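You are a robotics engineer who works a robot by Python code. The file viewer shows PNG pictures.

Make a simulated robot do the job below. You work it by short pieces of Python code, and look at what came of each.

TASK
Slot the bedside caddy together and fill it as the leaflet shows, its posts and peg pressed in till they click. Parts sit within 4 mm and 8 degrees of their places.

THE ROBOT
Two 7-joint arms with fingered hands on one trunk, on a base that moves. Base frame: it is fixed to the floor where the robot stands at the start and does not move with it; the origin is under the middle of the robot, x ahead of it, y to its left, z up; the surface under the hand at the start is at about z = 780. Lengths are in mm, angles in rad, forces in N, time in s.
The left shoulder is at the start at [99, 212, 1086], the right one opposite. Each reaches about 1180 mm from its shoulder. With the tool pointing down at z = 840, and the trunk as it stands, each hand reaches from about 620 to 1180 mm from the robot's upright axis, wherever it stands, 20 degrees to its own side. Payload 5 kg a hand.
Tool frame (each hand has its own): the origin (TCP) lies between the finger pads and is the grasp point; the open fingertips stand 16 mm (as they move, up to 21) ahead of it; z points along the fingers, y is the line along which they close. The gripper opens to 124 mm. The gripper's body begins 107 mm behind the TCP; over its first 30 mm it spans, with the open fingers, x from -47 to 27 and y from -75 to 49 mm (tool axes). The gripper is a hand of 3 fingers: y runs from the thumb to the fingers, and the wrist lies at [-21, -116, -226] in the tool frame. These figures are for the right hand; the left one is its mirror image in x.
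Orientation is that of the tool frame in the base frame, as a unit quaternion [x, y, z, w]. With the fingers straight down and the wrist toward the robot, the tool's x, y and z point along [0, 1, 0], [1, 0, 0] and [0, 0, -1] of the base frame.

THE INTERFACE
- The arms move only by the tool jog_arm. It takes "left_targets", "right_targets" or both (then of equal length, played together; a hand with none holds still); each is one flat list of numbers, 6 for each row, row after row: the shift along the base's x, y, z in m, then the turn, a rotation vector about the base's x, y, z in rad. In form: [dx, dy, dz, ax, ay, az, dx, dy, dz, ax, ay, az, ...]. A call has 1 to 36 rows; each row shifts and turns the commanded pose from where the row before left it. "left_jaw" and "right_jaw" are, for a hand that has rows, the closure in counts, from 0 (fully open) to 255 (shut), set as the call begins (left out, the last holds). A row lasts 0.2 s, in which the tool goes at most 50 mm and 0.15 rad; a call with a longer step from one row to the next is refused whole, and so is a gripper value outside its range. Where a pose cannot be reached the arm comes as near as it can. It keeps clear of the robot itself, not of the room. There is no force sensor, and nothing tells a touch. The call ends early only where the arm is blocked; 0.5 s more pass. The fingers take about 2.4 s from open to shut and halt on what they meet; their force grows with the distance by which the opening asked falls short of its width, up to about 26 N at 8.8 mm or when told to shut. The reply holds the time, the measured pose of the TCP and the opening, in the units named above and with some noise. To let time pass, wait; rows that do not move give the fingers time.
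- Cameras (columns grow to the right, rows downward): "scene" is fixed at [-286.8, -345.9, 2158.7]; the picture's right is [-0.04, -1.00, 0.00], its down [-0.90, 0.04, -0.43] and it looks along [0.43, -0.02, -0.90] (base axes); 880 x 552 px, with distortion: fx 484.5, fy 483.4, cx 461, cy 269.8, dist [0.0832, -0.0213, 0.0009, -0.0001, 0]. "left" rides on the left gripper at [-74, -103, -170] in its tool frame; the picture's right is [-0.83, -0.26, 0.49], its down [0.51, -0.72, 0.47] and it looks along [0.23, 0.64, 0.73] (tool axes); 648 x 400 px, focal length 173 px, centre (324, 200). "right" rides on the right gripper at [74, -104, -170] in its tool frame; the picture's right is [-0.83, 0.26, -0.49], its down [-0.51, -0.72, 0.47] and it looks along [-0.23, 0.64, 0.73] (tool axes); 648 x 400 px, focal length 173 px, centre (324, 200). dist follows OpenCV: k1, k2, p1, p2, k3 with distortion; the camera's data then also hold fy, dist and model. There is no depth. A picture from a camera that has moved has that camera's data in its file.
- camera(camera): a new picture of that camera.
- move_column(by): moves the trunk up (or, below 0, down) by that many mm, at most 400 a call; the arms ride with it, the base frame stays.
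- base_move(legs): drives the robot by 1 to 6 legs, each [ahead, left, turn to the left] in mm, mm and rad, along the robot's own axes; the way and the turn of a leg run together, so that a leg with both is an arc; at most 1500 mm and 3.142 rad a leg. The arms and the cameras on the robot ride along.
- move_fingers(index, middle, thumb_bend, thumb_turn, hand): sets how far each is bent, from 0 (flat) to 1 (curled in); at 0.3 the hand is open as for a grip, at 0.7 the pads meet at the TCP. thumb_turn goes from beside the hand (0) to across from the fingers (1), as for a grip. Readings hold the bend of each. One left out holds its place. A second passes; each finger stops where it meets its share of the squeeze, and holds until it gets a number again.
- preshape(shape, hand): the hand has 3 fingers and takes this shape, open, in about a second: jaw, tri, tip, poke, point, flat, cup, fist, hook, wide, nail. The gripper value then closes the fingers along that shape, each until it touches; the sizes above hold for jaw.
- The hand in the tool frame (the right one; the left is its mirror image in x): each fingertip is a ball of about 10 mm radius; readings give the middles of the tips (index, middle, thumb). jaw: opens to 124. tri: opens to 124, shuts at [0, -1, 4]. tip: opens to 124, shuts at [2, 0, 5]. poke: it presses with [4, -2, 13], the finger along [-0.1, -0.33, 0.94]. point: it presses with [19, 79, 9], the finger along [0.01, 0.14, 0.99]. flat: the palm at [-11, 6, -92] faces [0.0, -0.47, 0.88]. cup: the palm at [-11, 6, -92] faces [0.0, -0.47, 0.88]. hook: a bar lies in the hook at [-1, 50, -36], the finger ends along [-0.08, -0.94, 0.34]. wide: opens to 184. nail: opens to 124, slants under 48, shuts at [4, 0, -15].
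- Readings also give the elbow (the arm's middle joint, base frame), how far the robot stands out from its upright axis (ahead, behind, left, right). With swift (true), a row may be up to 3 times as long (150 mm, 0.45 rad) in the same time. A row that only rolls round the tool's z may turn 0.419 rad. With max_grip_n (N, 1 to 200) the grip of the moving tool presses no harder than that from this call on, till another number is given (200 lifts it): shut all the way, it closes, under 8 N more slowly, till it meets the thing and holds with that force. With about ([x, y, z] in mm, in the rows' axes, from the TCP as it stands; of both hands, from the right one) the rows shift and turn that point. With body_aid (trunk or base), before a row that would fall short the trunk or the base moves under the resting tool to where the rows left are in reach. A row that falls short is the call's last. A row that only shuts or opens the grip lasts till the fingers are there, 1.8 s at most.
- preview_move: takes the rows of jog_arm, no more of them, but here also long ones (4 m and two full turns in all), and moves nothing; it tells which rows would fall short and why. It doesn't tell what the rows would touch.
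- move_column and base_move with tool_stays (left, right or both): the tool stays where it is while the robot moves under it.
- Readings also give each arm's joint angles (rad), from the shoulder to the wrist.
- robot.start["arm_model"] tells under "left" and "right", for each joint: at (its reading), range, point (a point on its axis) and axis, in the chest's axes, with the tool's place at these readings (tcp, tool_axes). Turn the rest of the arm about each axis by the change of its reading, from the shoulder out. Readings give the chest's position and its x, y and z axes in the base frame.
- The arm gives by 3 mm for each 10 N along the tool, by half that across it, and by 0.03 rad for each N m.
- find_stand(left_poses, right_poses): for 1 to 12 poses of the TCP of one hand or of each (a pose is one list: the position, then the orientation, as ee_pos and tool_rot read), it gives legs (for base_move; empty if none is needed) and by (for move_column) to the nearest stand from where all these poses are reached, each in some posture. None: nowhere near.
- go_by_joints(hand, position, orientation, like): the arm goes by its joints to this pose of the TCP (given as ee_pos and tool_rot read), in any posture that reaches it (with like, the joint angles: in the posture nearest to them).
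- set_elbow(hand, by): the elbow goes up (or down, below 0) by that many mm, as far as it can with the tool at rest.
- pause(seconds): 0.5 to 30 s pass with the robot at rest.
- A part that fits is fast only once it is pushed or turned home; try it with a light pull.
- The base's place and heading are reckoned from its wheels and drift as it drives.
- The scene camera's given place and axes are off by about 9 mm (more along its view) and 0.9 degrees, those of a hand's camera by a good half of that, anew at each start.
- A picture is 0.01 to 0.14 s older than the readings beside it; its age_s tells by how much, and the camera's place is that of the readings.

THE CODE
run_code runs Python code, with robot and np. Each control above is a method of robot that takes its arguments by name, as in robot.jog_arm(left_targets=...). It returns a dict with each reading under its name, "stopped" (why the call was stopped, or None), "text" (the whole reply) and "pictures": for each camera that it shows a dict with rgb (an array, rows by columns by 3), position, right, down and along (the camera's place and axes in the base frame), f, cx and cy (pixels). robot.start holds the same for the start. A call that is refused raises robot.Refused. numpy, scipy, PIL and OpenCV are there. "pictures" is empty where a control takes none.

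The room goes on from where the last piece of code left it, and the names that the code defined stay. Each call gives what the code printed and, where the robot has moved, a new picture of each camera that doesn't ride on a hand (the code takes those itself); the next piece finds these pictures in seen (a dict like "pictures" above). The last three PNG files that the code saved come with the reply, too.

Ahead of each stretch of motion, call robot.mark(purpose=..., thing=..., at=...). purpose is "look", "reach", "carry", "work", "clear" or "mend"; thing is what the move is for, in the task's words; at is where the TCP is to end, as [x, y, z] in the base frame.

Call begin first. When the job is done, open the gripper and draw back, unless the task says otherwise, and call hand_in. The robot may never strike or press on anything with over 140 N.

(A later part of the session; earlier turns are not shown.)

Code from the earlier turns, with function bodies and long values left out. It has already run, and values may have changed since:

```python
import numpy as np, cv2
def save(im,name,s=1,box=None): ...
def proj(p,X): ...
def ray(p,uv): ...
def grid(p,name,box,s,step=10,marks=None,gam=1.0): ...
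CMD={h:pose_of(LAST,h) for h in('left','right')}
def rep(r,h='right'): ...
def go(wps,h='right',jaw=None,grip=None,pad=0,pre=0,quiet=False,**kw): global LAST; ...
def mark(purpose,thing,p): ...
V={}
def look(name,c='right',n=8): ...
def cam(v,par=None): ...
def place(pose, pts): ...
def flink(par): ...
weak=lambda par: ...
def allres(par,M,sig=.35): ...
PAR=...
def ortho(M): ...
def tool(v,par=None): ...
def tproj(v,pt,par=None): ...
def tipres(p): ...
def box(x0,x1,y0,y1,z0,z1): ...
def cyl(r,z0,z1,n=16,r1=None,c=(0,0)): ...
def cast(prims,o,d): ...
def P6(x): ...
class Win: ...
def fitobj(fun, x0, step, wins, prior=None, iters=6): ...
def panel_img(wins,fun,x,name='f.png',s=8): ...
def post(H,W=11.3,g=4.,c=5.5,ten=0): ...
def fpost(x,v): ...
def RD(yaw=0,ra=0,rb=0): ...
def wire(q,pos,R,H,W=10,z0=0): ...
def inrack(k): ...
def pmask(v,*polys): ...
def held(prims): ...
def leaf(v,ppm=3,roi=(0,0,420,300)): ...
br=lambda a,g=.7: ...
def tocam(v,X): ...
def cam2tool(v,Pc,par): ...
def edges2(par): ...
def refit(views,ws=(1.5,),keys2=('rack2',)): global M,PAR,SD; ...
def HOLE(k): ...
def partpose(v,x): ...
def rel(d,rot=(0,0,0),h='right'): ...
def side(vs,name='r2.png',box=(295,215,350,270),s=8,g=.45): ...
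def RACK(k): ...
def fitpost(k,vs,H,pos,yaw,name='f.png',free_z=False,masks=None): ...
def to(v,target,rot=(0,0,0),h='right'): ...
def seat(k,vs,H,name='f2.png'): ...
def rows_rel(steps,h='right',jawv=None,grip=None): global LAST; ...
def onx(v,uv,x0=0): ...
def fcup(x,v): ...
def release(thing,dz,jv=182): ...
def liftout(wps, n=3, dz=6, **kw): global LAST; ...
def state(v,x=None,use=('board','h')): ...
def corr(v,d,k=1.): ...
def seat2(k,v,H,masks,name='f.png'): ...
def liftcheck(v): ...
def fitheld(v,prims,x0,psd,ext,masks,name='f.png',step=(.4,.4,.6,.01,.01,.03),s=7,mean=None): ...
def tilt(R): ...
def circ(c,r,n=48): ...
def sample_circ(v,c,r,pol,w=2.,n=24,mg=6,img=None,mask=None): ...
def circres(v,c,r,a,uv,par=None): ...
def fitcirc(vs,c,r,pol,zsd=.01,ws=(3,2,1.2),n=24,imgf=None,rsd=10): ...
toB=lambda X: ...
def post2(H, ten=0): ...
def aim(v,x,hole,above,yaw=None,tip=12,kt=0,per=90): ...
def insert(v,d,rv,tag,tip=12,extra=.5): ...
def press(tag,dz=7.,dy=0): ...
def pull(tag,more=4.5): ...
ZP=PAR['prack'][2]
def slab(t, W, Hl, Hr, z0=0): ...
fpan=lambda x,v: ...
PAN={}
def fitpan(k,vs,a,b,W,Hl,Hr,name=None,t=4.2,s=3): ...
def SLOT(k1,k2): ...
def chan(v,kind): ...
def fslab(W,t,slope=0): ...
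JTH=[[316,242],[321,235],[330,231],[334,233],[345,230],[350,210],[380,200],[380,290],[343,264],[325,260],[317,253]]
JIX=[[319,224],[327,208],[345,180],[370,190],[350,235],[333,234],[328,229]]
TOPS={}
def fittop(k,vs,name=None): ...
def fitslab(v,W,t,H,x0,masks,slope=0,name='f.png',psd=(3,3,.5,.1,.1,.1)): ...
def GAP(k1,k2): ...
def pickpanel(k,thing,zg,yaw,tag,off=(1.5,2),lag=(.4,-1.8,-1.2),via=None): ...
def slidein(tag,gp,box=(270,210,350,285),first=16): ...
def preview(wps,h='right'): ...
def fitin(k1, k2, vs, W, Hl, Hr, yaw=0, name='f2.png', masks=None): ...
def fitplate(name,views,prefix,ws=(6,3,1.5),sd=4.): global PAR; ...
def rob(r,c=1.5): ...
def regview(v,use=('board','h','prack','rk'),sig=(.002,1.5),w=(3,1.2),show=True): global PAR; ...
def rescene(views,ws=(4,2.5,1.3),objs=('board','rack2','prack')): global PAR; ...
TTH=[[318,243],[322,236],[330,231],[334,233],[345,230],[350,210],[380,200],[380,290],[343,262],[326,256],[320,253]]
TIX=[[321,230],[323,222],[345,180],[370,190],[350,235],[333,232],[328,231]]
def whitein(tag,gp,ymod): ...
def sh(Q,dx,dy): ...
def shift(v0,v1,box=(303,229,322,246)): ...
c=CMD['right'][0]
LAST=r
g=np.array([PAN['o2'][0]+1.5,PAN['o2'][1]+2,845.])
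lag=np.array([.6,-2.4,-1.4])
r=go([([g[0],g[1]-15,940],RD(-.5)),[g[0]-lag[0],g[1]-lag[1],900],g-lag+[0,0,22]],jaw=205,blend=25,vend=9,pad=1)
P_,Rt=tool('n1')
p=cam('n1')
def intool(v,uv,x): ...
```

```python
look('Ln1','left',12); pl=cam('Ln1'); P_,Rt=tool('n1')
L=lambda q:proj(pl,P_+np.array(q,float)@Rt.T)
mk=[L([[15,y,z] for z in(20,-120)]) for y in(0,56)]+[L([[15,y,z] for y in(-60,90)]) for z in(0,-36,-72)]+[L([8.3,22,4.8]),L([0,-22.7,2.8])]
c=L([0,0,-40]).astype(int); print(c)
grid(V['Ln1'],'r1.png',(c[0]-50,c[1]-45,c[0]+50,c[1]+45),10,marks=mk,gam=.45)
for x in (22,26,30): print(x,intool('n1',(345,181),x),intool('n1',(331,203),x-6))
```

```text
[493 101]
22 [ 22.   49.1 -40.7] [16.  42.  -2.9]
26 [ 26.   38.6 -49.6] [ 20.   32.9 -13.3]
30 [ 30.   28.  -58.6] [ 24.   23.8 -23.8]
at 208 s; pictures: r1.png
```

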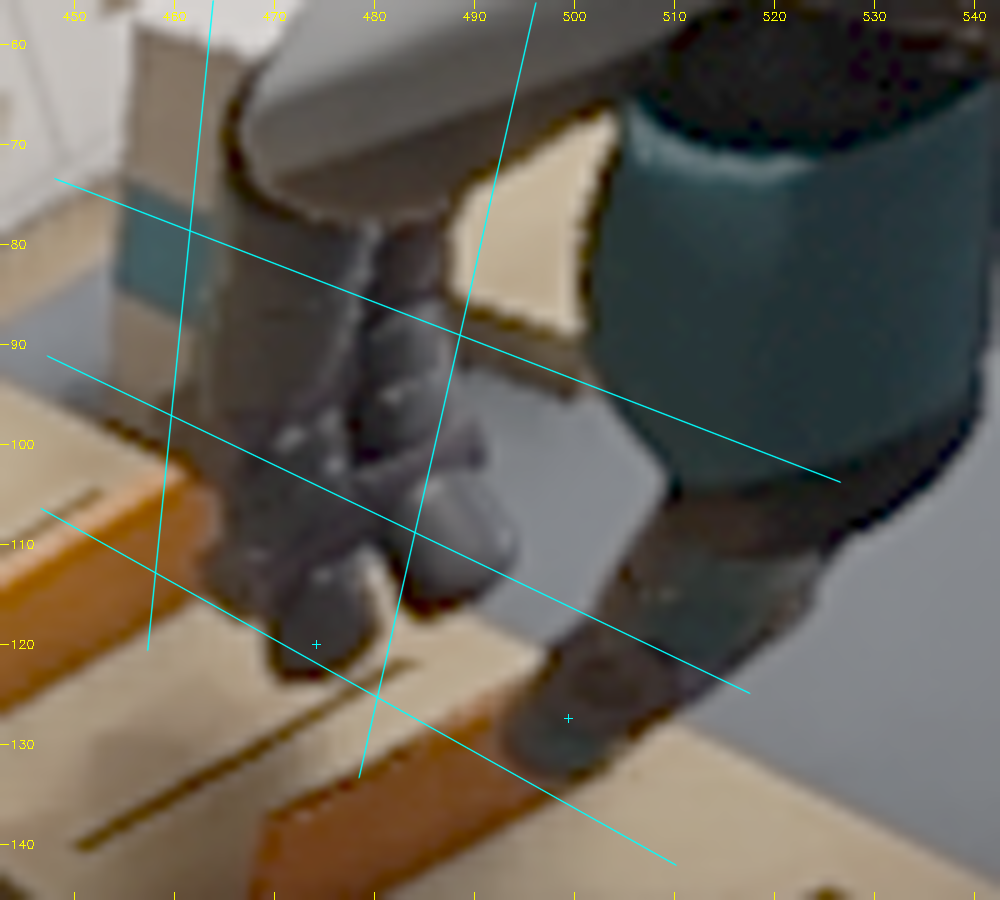

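```python
r=go([rel([-.4,.9,-21.2])],vmax=10,acc=6,pad=1); state('n2',use=('prack','rk','board','h')); e=g-tool('n2')[0]; print(e)
if abs(e).max()<1.6:
    rows_rel([[0,0,0]]*5,jawv=255,grip=7); state('n3',use=('prack','rk','board','h'))
    side(['n2','n3'],box=(275,200,360,285),s=7)
```

```text
t=208.8 stop=None pos [502.3 359.5 846.3] dev [ 1.1 -1.4 -0.9] rot dev [0.23, -0.11, -0.13] open 26.4 tips [[8.3, 22.0, 4.8], [-15.7, 22.7, 4.5], [0.4, -22.7, 2.8]]
n2 tool [502.13, 358.5, 845.22] lag [0.98, -2.37, -1.98] rot [ 0.1 -0.1 -0.7] part [494.12, 360.17, 782.69]
[ 0.  -0.9 -0.2]
t=211.0 stop=None pos [502.6 359.  846.5] dev [ 1.4 -1.9 -0.7] rot dev [0.32, -0.03, -0.13] open 3.8 tips [[7.6, 8.6, 4.5], [-16.4, 9.1, 4.0], [0.2, -12.1, 2.1]]
n3 tool [502.55, 358.02, 845.38] lag [1.4, -2.84, -1.82] rot [ 0.1 -0.2 -0.7] part [494.62, 359.7, 782.85]
at 211 s; pictures: scene, r2.png
```

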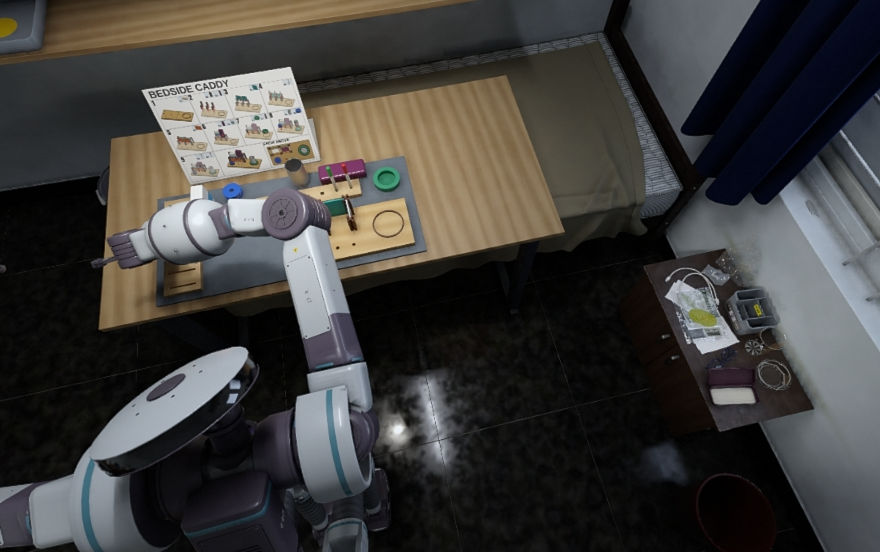

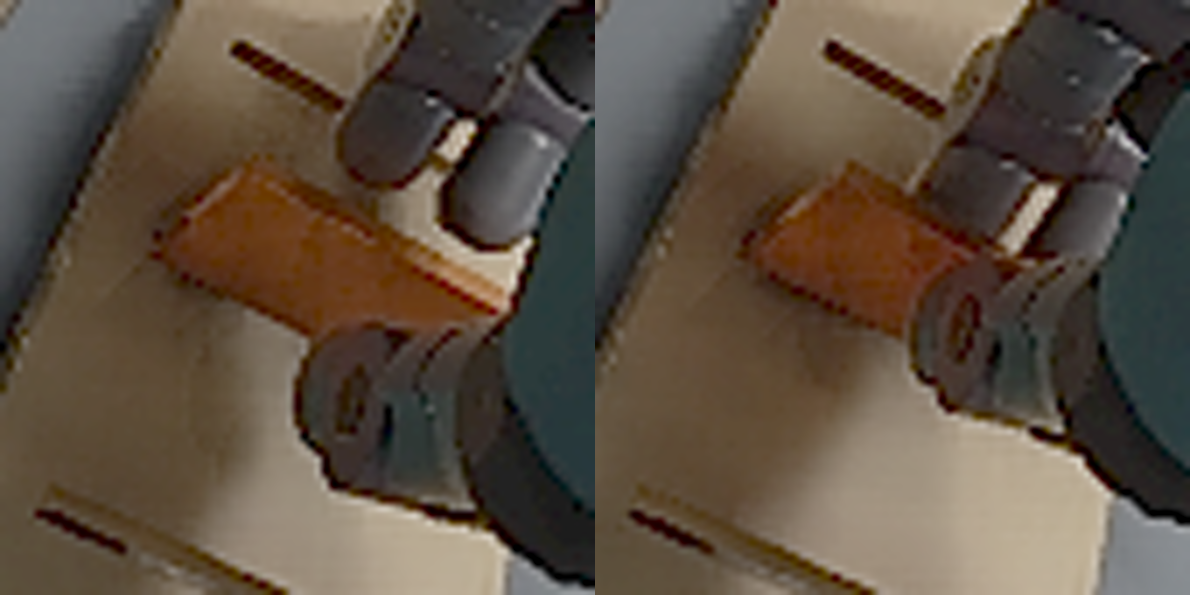

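```python
zt=tool('n3')[0][2]-(ZP+41.1); gp=GAP('FL','FM'); print(zt,gp)
mark('carry','orange front panel',[gp[0]+1.5,gp[1]+2,862])
c=CMD['right'][0]
liftout([[c[0],c[1],915],[478,120,946],[gp[0]+.5,gp[1]+3,946],[gp[0]+.5,gp[1]+3,935]],blend=30,vend=8)
state('n4',use=('board','h','rk','prack'))
XH=fitslab('n4',70,4.2,53.6,[-2.4,-1.6,zt,0,0,0],[JTH,JIX],psd=(2,1,.5,.1,.1,.1))
```

```text
-5.154910906186842 [477.8 -30.4 873.5]
t=215.1 stop=None pos [478.7 -30.6 934.5] dev [ 0.4 -3.1 -0.5] rot dev [0.09, 0.07, -0.13] open 3.2 tips [[8.2, 7.6, 5.5], [-16.4, 9.1, 4.0], [0.2, -12.1, 2.1]]
n4 tool [477.85, -29.53, 933.11] lag [-0.46, -2.08, -1.89] rot [-0.1  0.2 -0.6] part [469.55, -28.03, 870.61]
n4 top in tool [-1.7 -1.9 -5.1] [ 2.3 -0.2  1.1] sd [0.18, 0.29, 0.38] [0.3 0.4 0.5] rms 6.6 bottom [473.6 -31.3 884.7] [-0.2  2.4 -1.7]
at 215 s; pictures: scene, f.png
```

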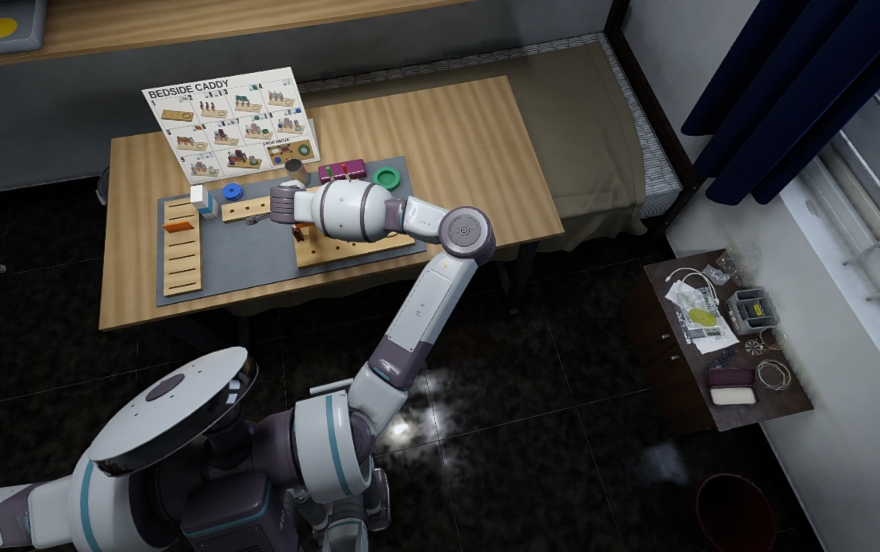

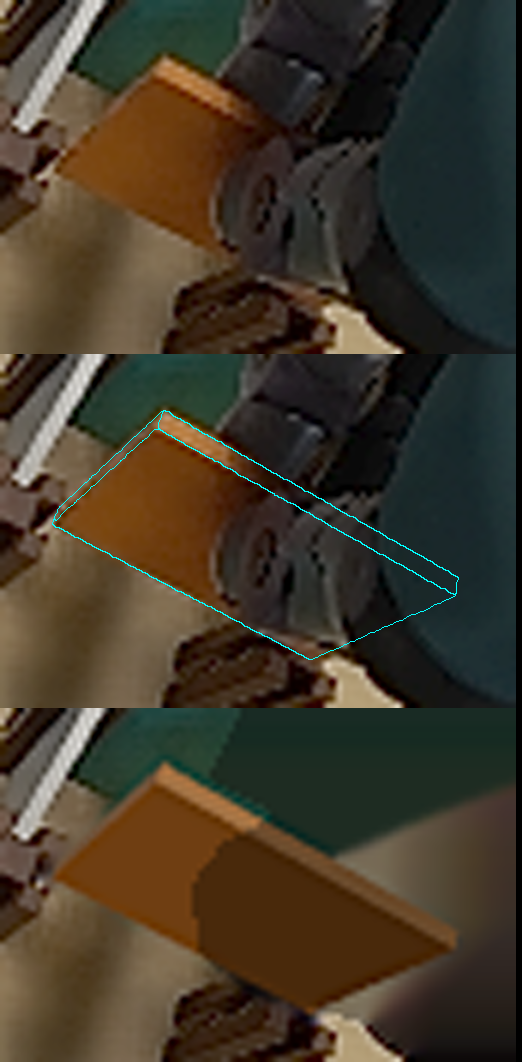

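```python
slidein('n4',gp)
```

```text
aim [2.67, 0.86, -7.07] turn [ 0.1 -1.7  1.3] tilt [-0.2  2.4]
t=216.0 stop=None pos [480.9 -30.1 926.5] dev [-0.1 -3.5 -1.4] rot dev [-0.14, 0.24, 0.04] open 3.2 tips [[8.2, 7.6, 5.5], [-16.4, 9.1, 4.0], [0.2, -12.1, 2.1]]
n4a tool [481.49, -28.32, 925.98] lag [0.51, -1.73, -1.95] rot [-0.1 -1.5  0.9] part [478.73, -30.3, 877.47]
aim [-0.92, -0.15, -3.95] turn [-0.   0.  -0.2] tilt [-0.3  0.8]
t=217.4 stop=None pos [480.9 -28.4 911.2] dev [ 0.5 -1.7 -1.8] rot dev [-0.14, 0.24, 0.21] open 3.2 tips [[8.2, 7.6, 5.5], [-16.4, 9.1, 4.0], [0.2, -12.1, 2.1]]
n4b tool [481.28, -28.22, 910.82] lag [0.94, -1.51, -2.16] rot [-0.1 -1.5  0.8] part [478.5, -30.17, 862.31]
at 217 s; pictures: scene, r2.png
```

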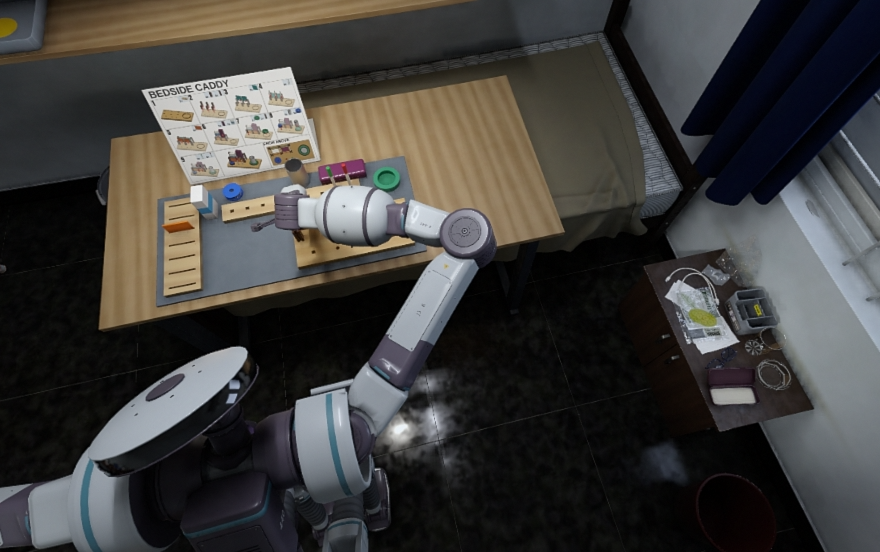

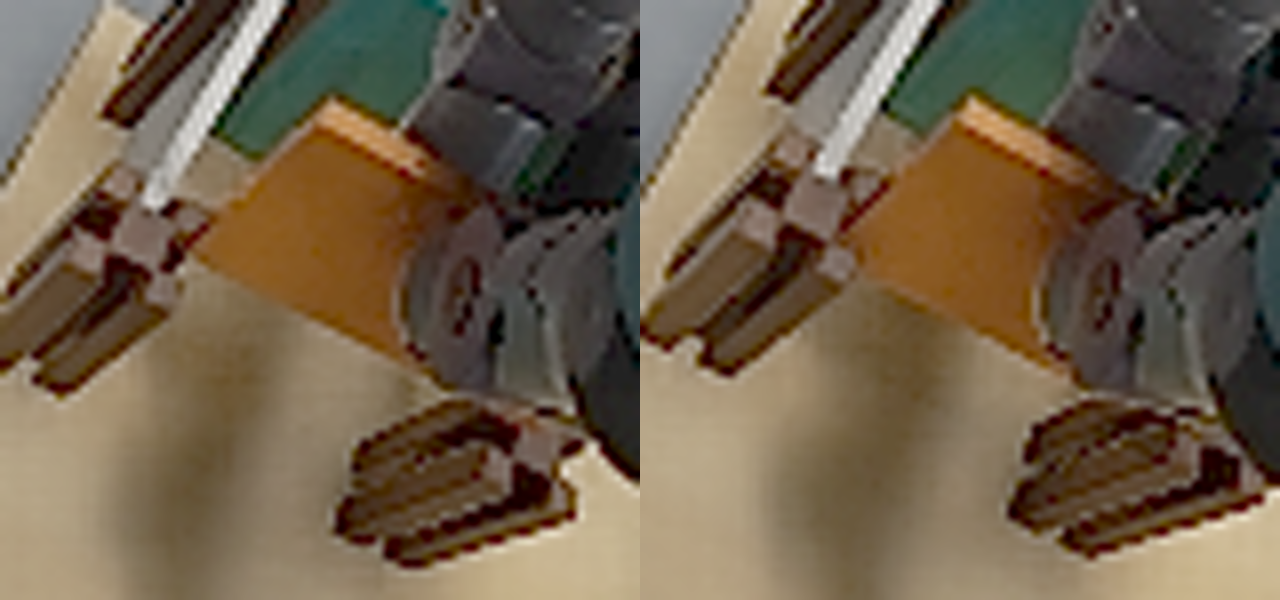

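```python
r=go([rel([-.9,-.2,-49.2])],vmax=12,acc=5,vend=3,pad=1); state('n5',use=('board','h','prack','rk'))
side(['n4b','n5'],box=(265,175,375,295),s=6)
```

```text
t=219.0 stop=None pos [478.8 -30.4 863.3] dev [-0.7 -3.4 -0.5] rot dev [-0.15, 0.08, 0.21] open 3.2 tips [[8.2, 7.6, 5.5], [-16.3, 8.8, 3.6], [0.2, -12.1, 2.1]]
n5 tool [480.08, -28.39, 863.24] lag [0.64, -1.48, -0.53] rot [-0.  -1.7  0.8] part [477.54, -30.26, 814.72]
at 219 s; pictures: scene, r2.png
```

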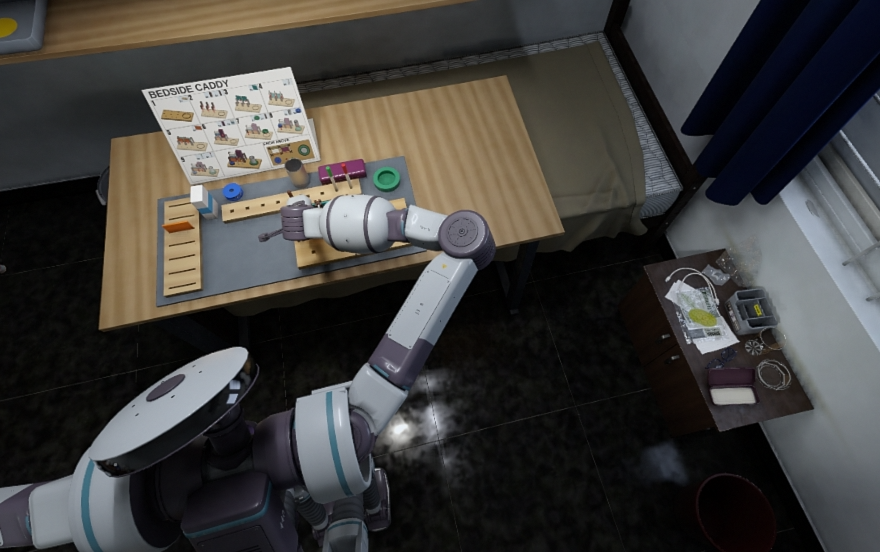

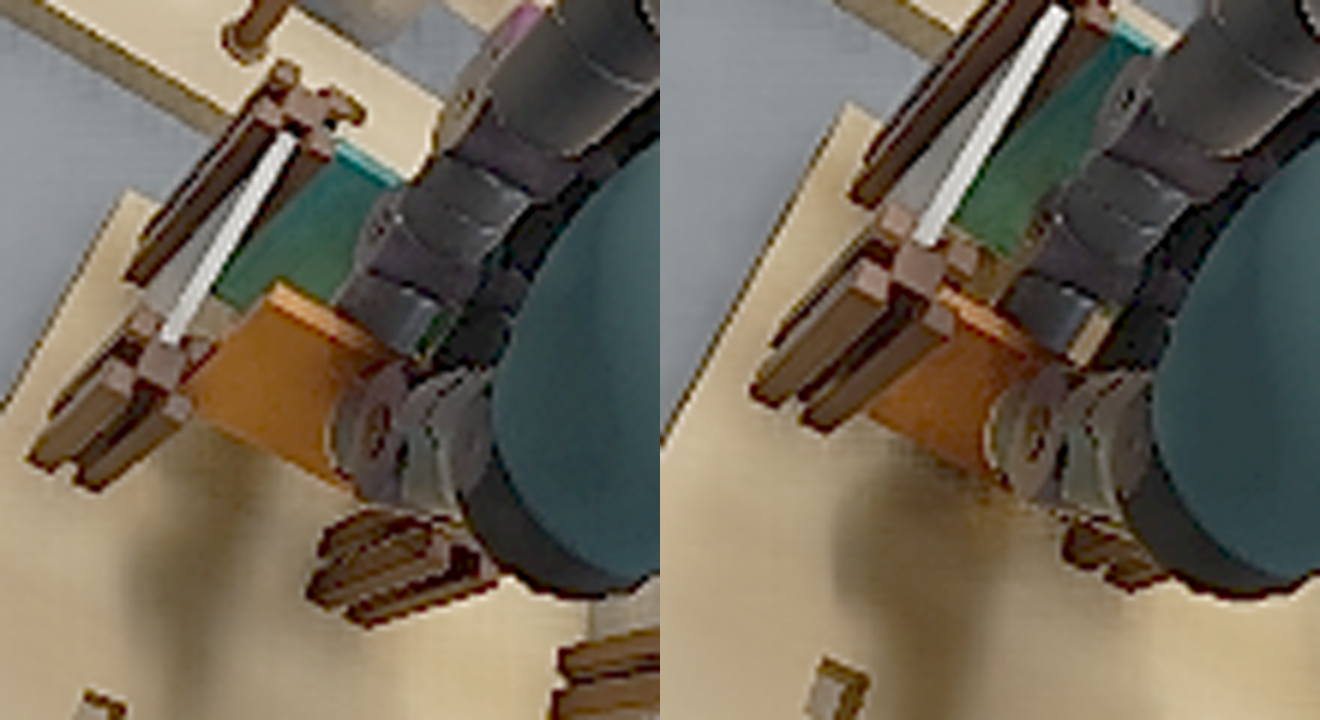

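```python
release('orange front panel',0,216)
g=np.array([PAN['o1'][0]+1.5,PAN['o1'][1]+2,845.]); lag=np.array([1.,-2.8,-1.9]); c=CMD['right'][0]
mark('reach','orange front panel',g)
r=go([[c[0]-1,c[1],935],([500,90,945],RD(-.3)),[g[0]-12,g[1]-8,935],[g[0]-lag[0],g[1]-lag[1],895],g-lag+[0,0,3]],blend=25,vend=7,pad=1)
state('o1',use=('prack','rk','board','h')); e=g-tool('o1')[0]; print(e)
side(['n2','o1'],box=(275,200,360,285),s=7)
```

```text
t=221.1 stop=None pos [479.1 -30.9 863.4] dev [-0.4 -4.  -0.4] rot dev [-0.03, -0.42, -0.04] open 22.1 tips [[7.8, 18.9, 4.8], [-15.4, 22.1, 5.1], [0.4, -20.9, 2.2]]
t=225.3 stop=None pos [598.6 356.5 847.6] dev [ 1.6 -2.5 -2.3] rot dev [0.09, 0.07, -0.08] open 21.6 tips [[7.8, 18.9, 4.8], [-14.3, 18.7, 5.3], [0.4, -20.9, 2.2]]
o1 tool [598.23, 357.04, 848.8] lag [1.24, -1.95, -1.1] rot [ 0.1  0.  -0.4] part [594.17, 355.3, 800.38]
[-0.2 -0.8 -3.8]
at 225 s; pictures: scene, r2.png
```

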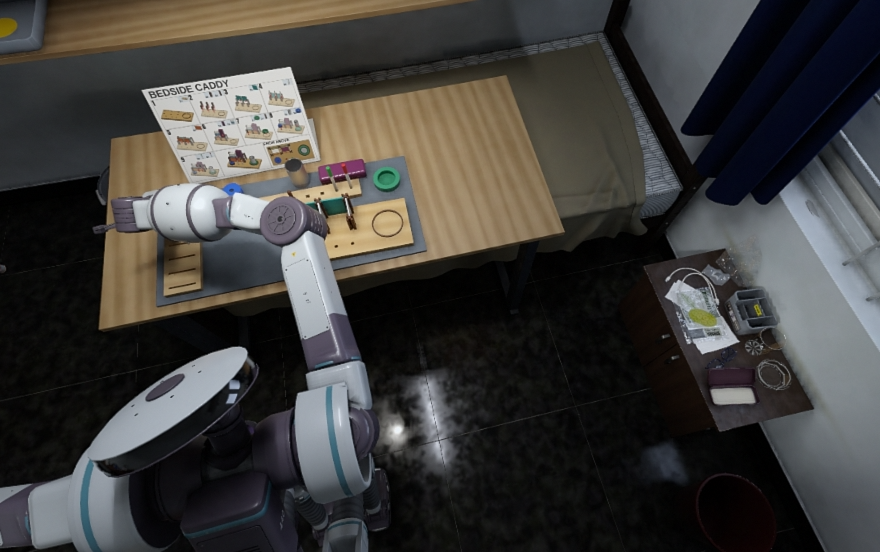

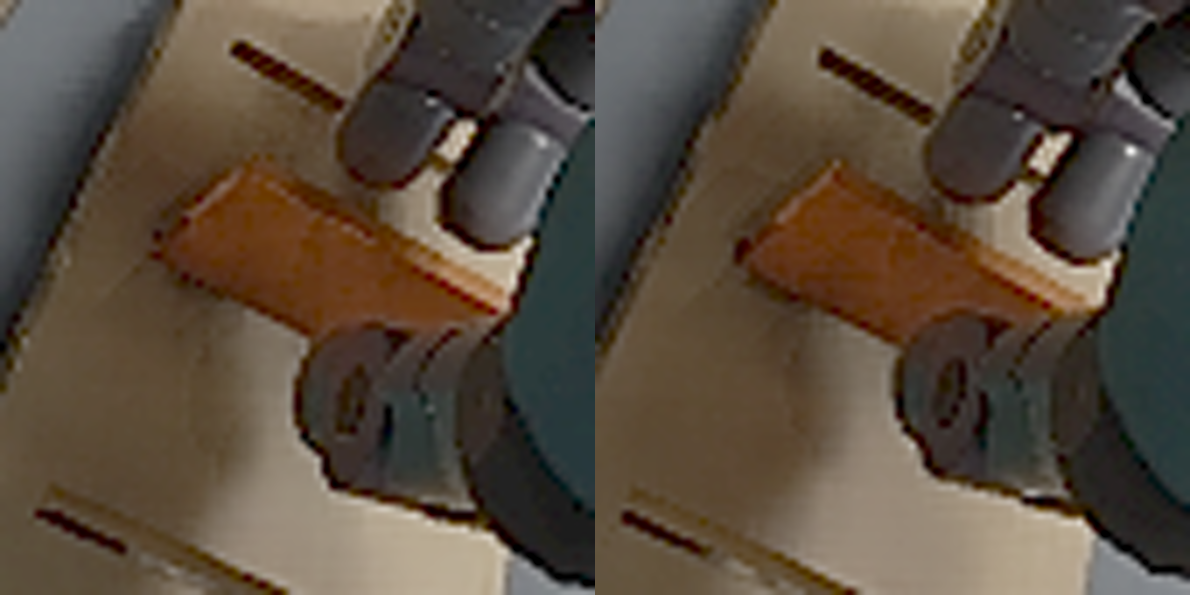

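```python
rows_rel([[0,-.5,-3]]+[[0,0,0]]*4,jawv=255,grip=7); state('o2',use=('prack','rk','board','h'))
zt=tool('o2')[0][2]-(ZP+41.1); gp=GAP('FM','FR'); print(zt,gp, LAST['right_opening'])
if 1.5<LAST['right_opening']<6:
    mark('carry','orange front panel',[gp[0]+1.5,gp[1]+2,862])
    c=CMD['right'][0]
    liftout([[c[0],c[1],915],([490,120,952],RD(.6,0,-1.5)),[gp[0]+2,gp[1]+3.5,950],[gp[0]+2,gp[1]+3.5,934]],blend=30,vend=8)
    state('o3',use=('board','h','rk','prack'))
    XH=fitslab('o3',70,4.2,53.6,[-2.4,-1.6,zt,0.03,0,0],[JTH,JIX],psd=(2,1,.5,.1,.1,.1))
```

```text
t=226.8 stop=None pos [598.1 356.1 845.4] dev [ 1.1 -2.4 -1.5] rot dev [0.09, 0.07, -0.08] open 0.1 tips [[8.5, 7.1, 5.0], [-15.7, 7.6, 5.3], [-0.3, -11.8, 3.2]]
o2 tool [598.38, 356.08, 845.38] lag [1.39, -2.42, -1.52] rot [ 0.   0.1 -0.4] part [594.28, 354.33, 796.96]
-5.1607509278688894 [ 477.3 -112.1  873.6] 0.1
at 227 s; pictures: scene
```

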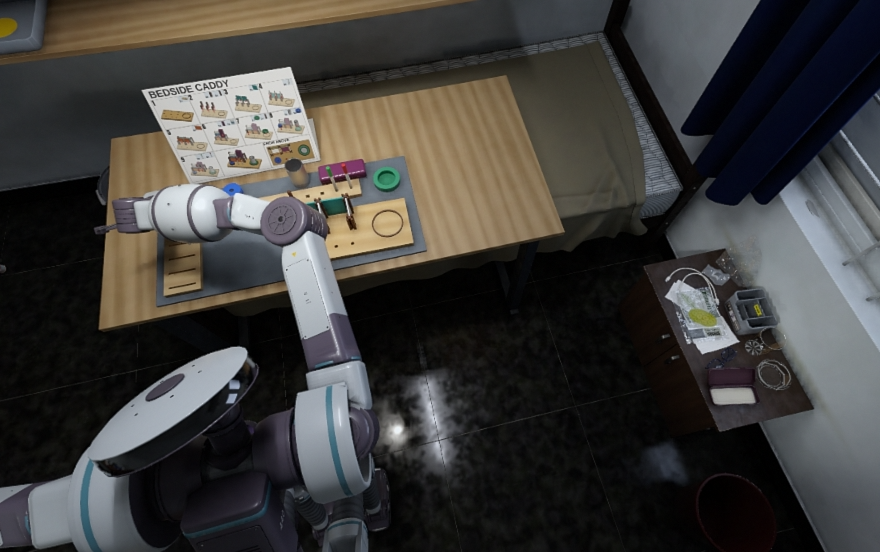

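```python
side(['n3','o2'],box=(275,200,360,285),s=7)
```

```text
at 227 s; pictures: r2.png
```

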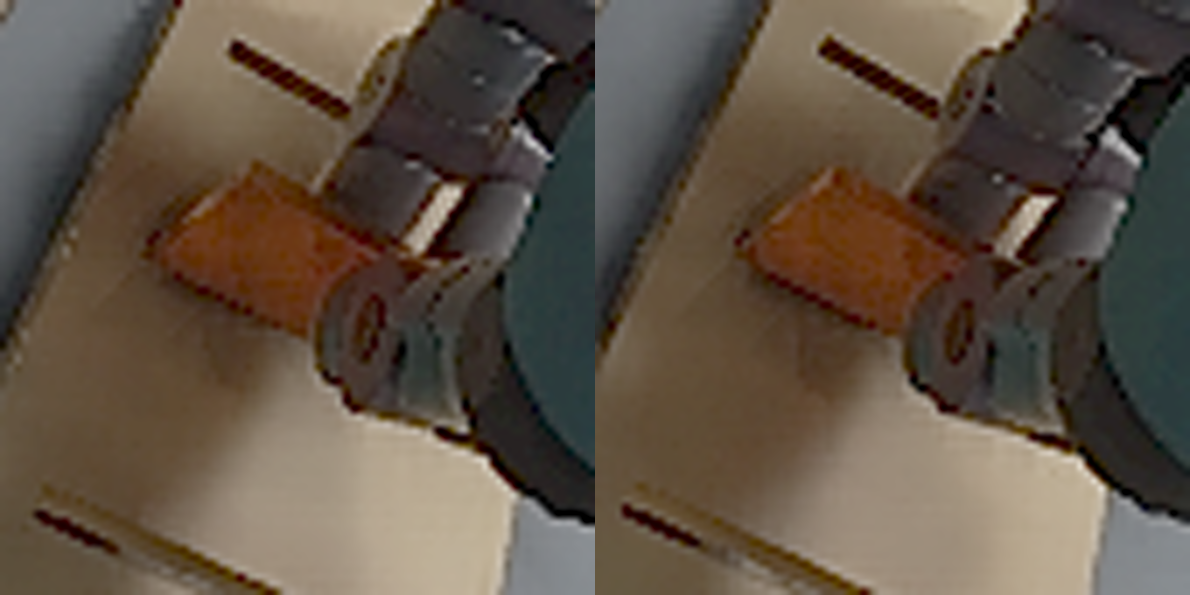

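```python
mark('carry','orange front panel',[gp[0]+1.5,gp[1]+2,862])
c=CMD['right'][0]
liftout([[c[0],c[1],915],([490,120,952],RD(.6,0,-1.5)),[gp[0]+2,gp[1]+3.5,950],[gp[0]+2,gp[1]+3.5,934]],blend=30,vend=8)
state('o3',use=('board','h','rk','prack'))
XH=fitslab('o3',70,4.2,53.6,[-2.4,-1.6,zt,0.03,0,0],[JTH,JIX],psd=(2,1,.5,.1,.1,.1))
```

```text
t=231.3 stop=None pos [ 480.2 -111.9  932.7] dev [ 1.  -3.3 -1.3] rot dev [-0.03, 0.28, -0.01] open 0.1 tips [[8.5, 7.1, 5.0], [-15.1, 6.8, 5.1], [0.3, -12.7, 3.4]]
o3 view corr [0.15, -0.01, -0.01] [-0.55, -1.58, 2.24] n 200 res 0.19
o3 tool [478.36, -112.49, 933.29] lag [-0.91, -3.89, -0.71] rot [ 0.1 -1.2  0.7] part [475.37, -114.29, 884.79]
o3 top in tool [-0.1 -3.2 -4.5] [ 0.5 -0.4  2.1] sd [0.18, 0.26, 0.34] [0.2 0.3 0.4] rms 6.4 bottom [ 475.7 -112.9  884.1] [-0.3 -0.7 -1.4]
at 231 s; pictures: scene, f.png
```

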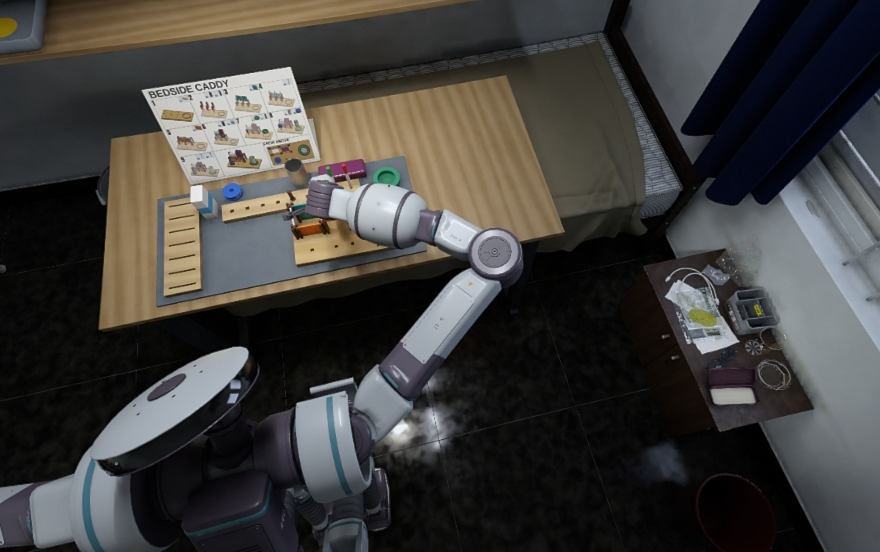

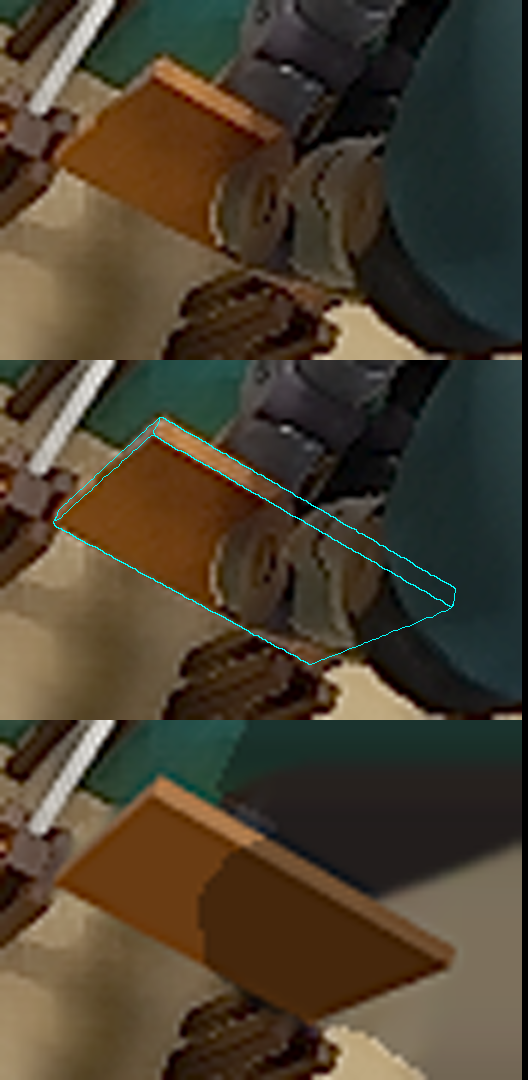

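```python
print(PAR['n_n4'],PAR['n_n5'],PAR['n_o3'])
rescene(['o3','o1'],objs=('board',))
gp=GAP('FM','FR'); print(gp,partpose('o3',XH)[0])
p=cam('o3'); mk=[proj(p,place(PAR['board'],TOPS[k])+np.array([[1,1,0],[1,-1,0],[-1,-1,0],[-1,1,0],[1,1,0]])*w) for k in TOPS for w in(4.7,9.9)]
grid(V['o3'],'r1.png',(240,170,360,300),8,marks=mk,gam=.5)
```

```text
[-0.   0.   0.   0.2  1.7 -0.7] [ 0.  -0.  -0.  -0.7  1.5  1.2] [ 0.  -0.  -0.  -0.5 -1.6  2.2]
board [512.9001, -70.8322, 813.4705, -0.0347] moved [6.57, 0.448, 0.0, -0.028]
o3 [0.1, -0.07, -0.02] [0.2 0.3 1. ] 341 0.12
o1 [-0.06, -0.05, 0.07] [1.1 0.  0.9] 160 0.1
[ 482.7 -110.8  873.6] [ 476.7 -111.2  883.1]
at 231 s; pictures: r1.png
```

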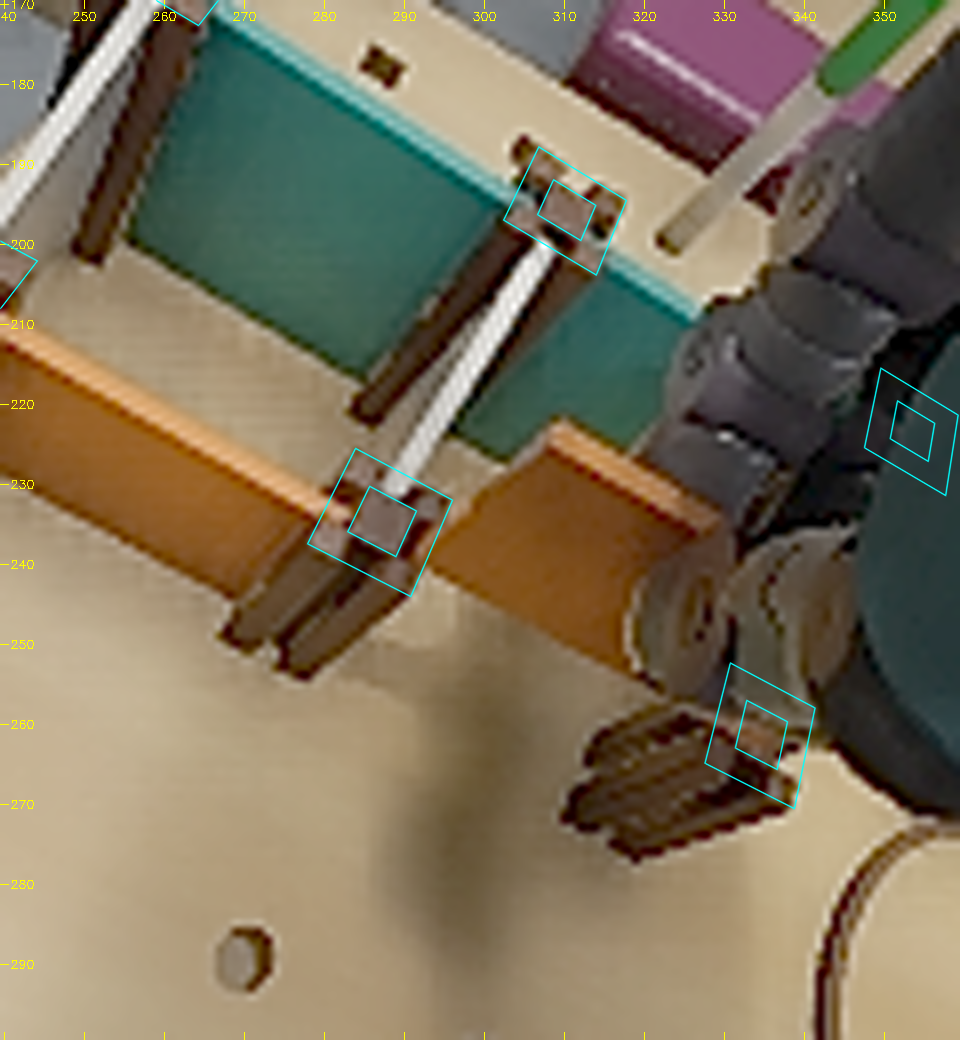

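```python
import copy
P_keep=copy.deepcopy(PAR)
for v in ['n0','n4','n4b','n5']:
    PAR=copy.deepcopy(P_keep); PAR['board']=np.array([506.33,-71.28,813.47,-0.0062])
    rescene([v],objs=('board',))
PAR=copy.deepcopy(P_keep)
print(V['n5']['reading']['right_fingertips'])
save(br(V['n5']['rgb'],.45),'r1.png',5,(250,120,430,310))
```

```text
board [506.3194, -70.6341, 813.4701, -0.0063] moved [-0.011, 0.646, 0.0, -0.0]
n0 [0.05, 0.08, -0.02] [-1.9  2.   0.9] 274 0.11
board [506.2189, -70.6553, 813.4687, -0.008] moved [-0.111, 0.625, -0.001, -0.002]
n4 [-0.03, -0.07, 0.02] [-0.1  2.3 -1.4] 346 0.1
board [506.2518, -71.137, 813.47, -0.0067] moved [-0.078, 0.143, 0.0, -0.001]
n4b [0.04, -0.04, -0.07] [0.  1.2 0.3] 341 0.09
board [506.0533, -71.3316, 813.4702, -0.0069] moved [-0.277, -0.052, 0.0, -0.001]
n5 [0.03, -0.05, -0.05] [-1.   1.6  1.2] 332 0.11
[[8.2, 7.6, 5.5], [-16.3, 8.8, 3.6], [0.2, -12.1, 2.1]]
at 231 s; pictures: r1.png
```

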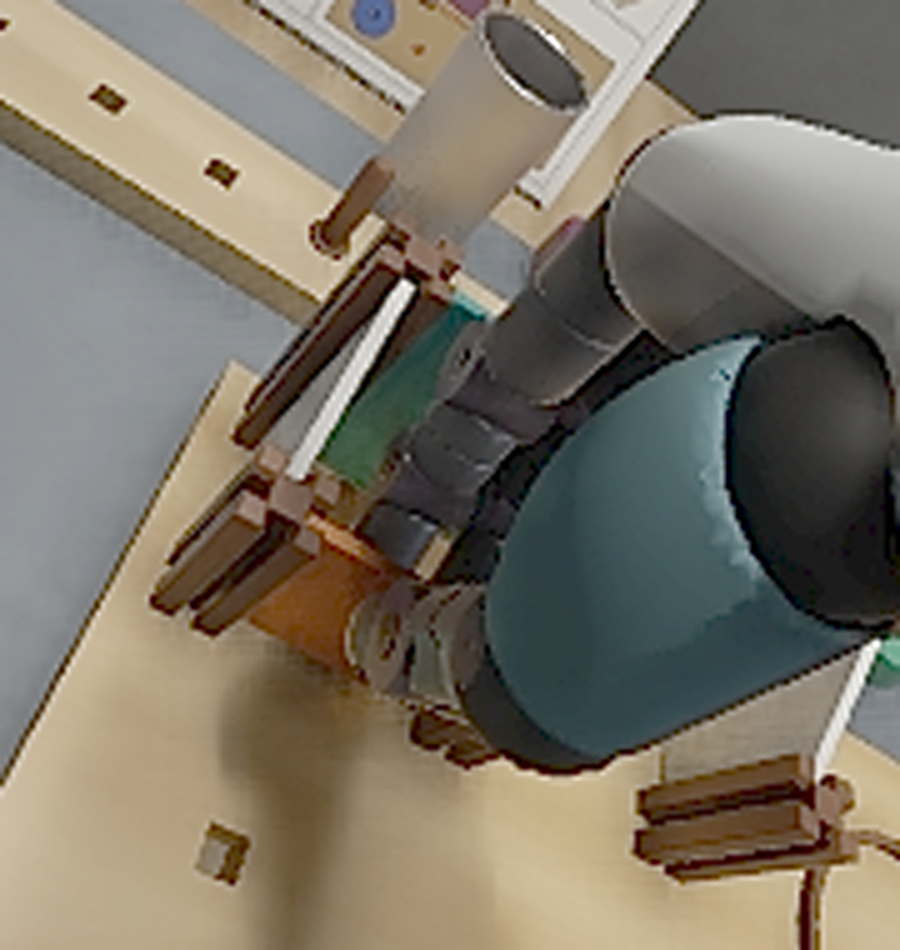

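```python
regview('o3',use=('board','h','rk','prack'))
slidein('o3',gp)
```

```text
o3 view corr [0.12, -0.05, -0.02] [0.34, 0.3, 0.99] n 278 res 0.12
aim [6.35, 0.18, -5.42] turn [ 0.2  0.5 -0.6] tilt [-0.3 -0.7]
t=232.2 stop=None pos [ 485.5 -111.3  926.3] dev [-0.2 -2.9 -2.3] rot dev [-0.21, 0.26, 0.26] open 0.1 tips [[8.5, 7.1, 5.0], [-15.1, 6.8, 5.1], [0.3, -12.7, 3.4]]
o3a tool [486.05, -109.83, 926.64] lag [0.43, -1.41, -1.94] rot [ 0.1 -0.7  0.2] part [482.97, -110.25, 877.53]
aim [-0.28, -0.57, -3.92] turn [-0.  -0.  -0.1] tilt [-0.3 -0.1]
t=233.7 stop=None pos [ 486.3 -111.7  913.2] dev [ 0.9 -2.8 -0.5] rot dev [-0.21, 0.26, 0.18] open 0.1 tips [[8.5, 7.1, 5.0], [-15.1, 6.8, 5.1], [0.3, -12.7, 3.4]]
o3b tool [485.65, -111.24, 910.78] lag [0.22, -2.36, -2.88] rot [ 0.1 -0.8  0.1] part [482.68, -111.63, 861.65]
at 234 s; pictures: scene, r2.png
```

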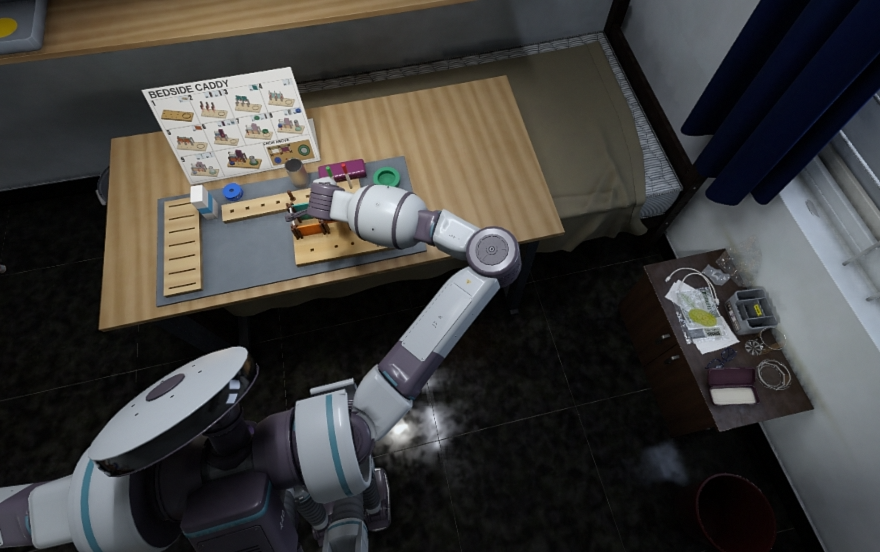

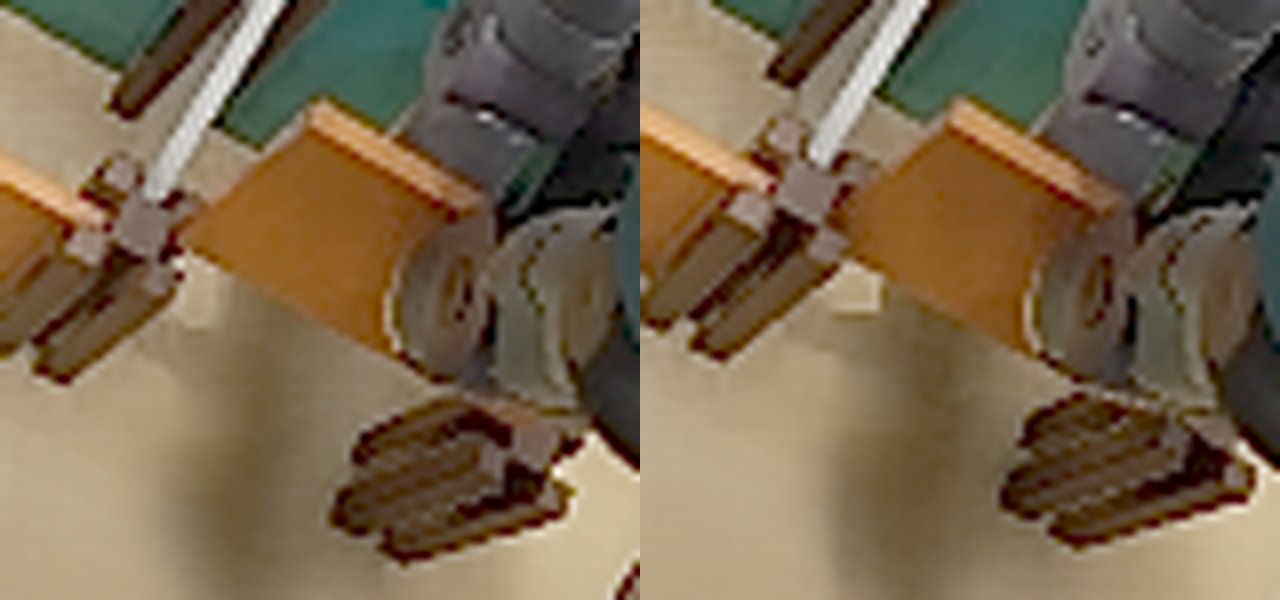

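```python
r=go([rel([-1,.6,-48.6],(0,-2.5,0))],vmax=12,acc=5,vend=3,pad=1); state('o5',use=('board','h','prack','rk'))
side(['n5','o5'],box=(265,175,375,295),s=6)
look('Lo5','left',12); pl=cam('Lo5'); c=proj(pl,[500,-110,880]).astype(int); print(c)
if 40<c[0]<608 and 40<c[1]<360: grid(V['Lo5'],'r1.png',(c[0]-40,c[1]-40,c[0]+40,c[1]+40),10,gam=.45)
```

```text
t=235.4 stop=None pos [ 484.8 -112.2  863.7] dev [ 0.3 -3.9 -1.4] rot dev [0.26, 0.19, 0.18] open 0.1 tips [[8.5, 7.1, 5.0], [-15.1, 6.8, 5.1], [0.6, -12.8, 4.3]]
o5 tool [485.44, -110.54, 863.37] lag [1.01, -2.27, -1.69] rot [ 0.3 -3.2  0.1] part [484.58, -110.78, 814.16]
[ 921 -136]
at 235 s; pictures: scene, r2.png
```

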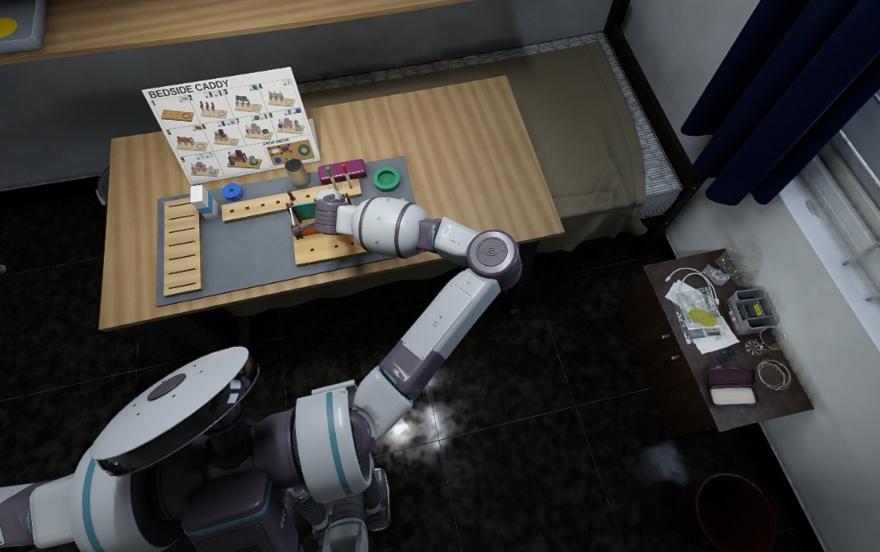

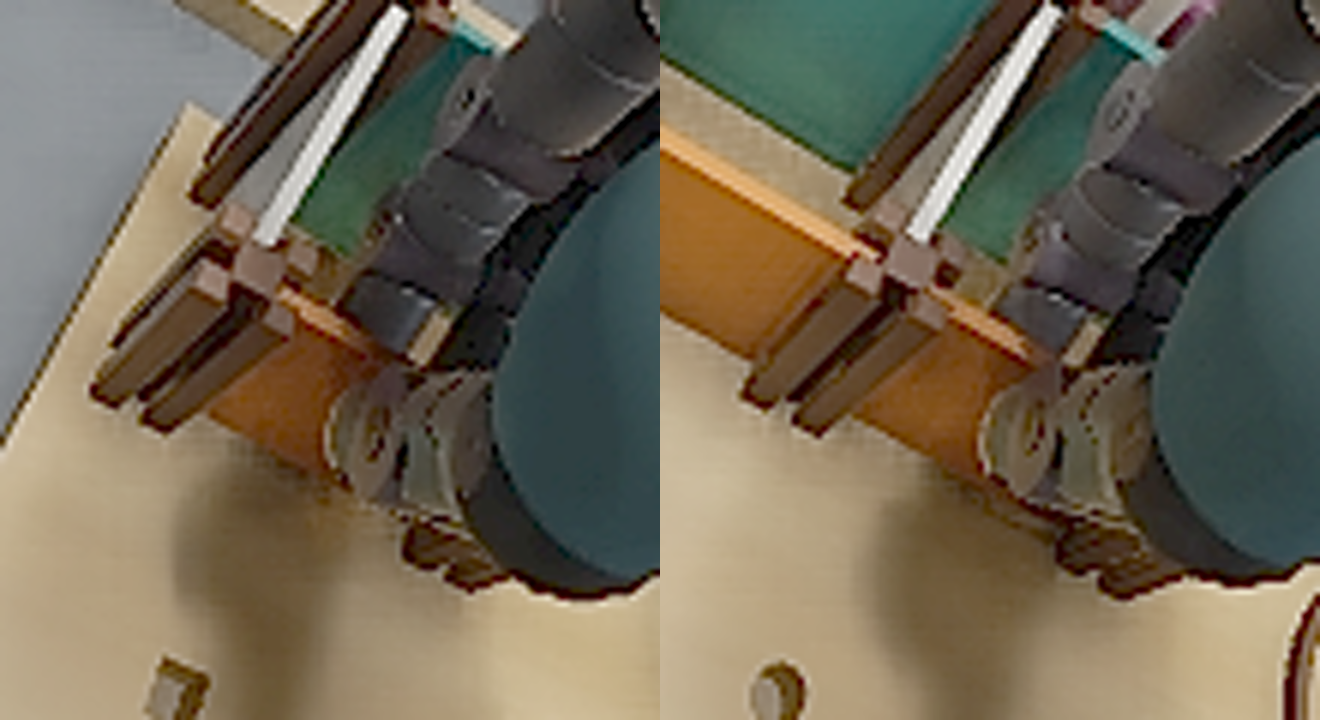

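```python
mark('clear','orange front panel',CMD['right'][0]+[0,0,70])
rows_rel([[-.5,0,0,0,-3.5,0],[0,0,1,0,-2.5,0],[0,0,0]],jawv=230); state('o6',use=('board','h','prack','rk'))
rescene(['o6'],objs=('board',))
side(['o5','o6'],box=(265,175,375,295),s=6)
```

```text
t=236.5 stop=None pos [ 485.1 -110.6  864.8] dev [ 1.2 -2.4 -1.3] rot dev [0.22, 0.24, 0.14] open 12.8 tips [[8.7, 14.3, 4.7], [-14.7, 14.3, 4.9], [0.9, -17.8, 3.4]]
o6 tool [484.85, -110.49, 864.88] lag [0.92, -2.21, -1.18] rot [ 0.4 -9.3  0.1] part [489.17, -110.62, 815.85]
board [513.0631, -69.7746, 813.4682, -0.0346] moved [0.163, 1.058, -0.002, 0.0]
o6 [-0.13, 0.01, -0.12] [-0.1  2.6  0.1] 341 0.12
at 236 s; pictures: scene, r2.png
```

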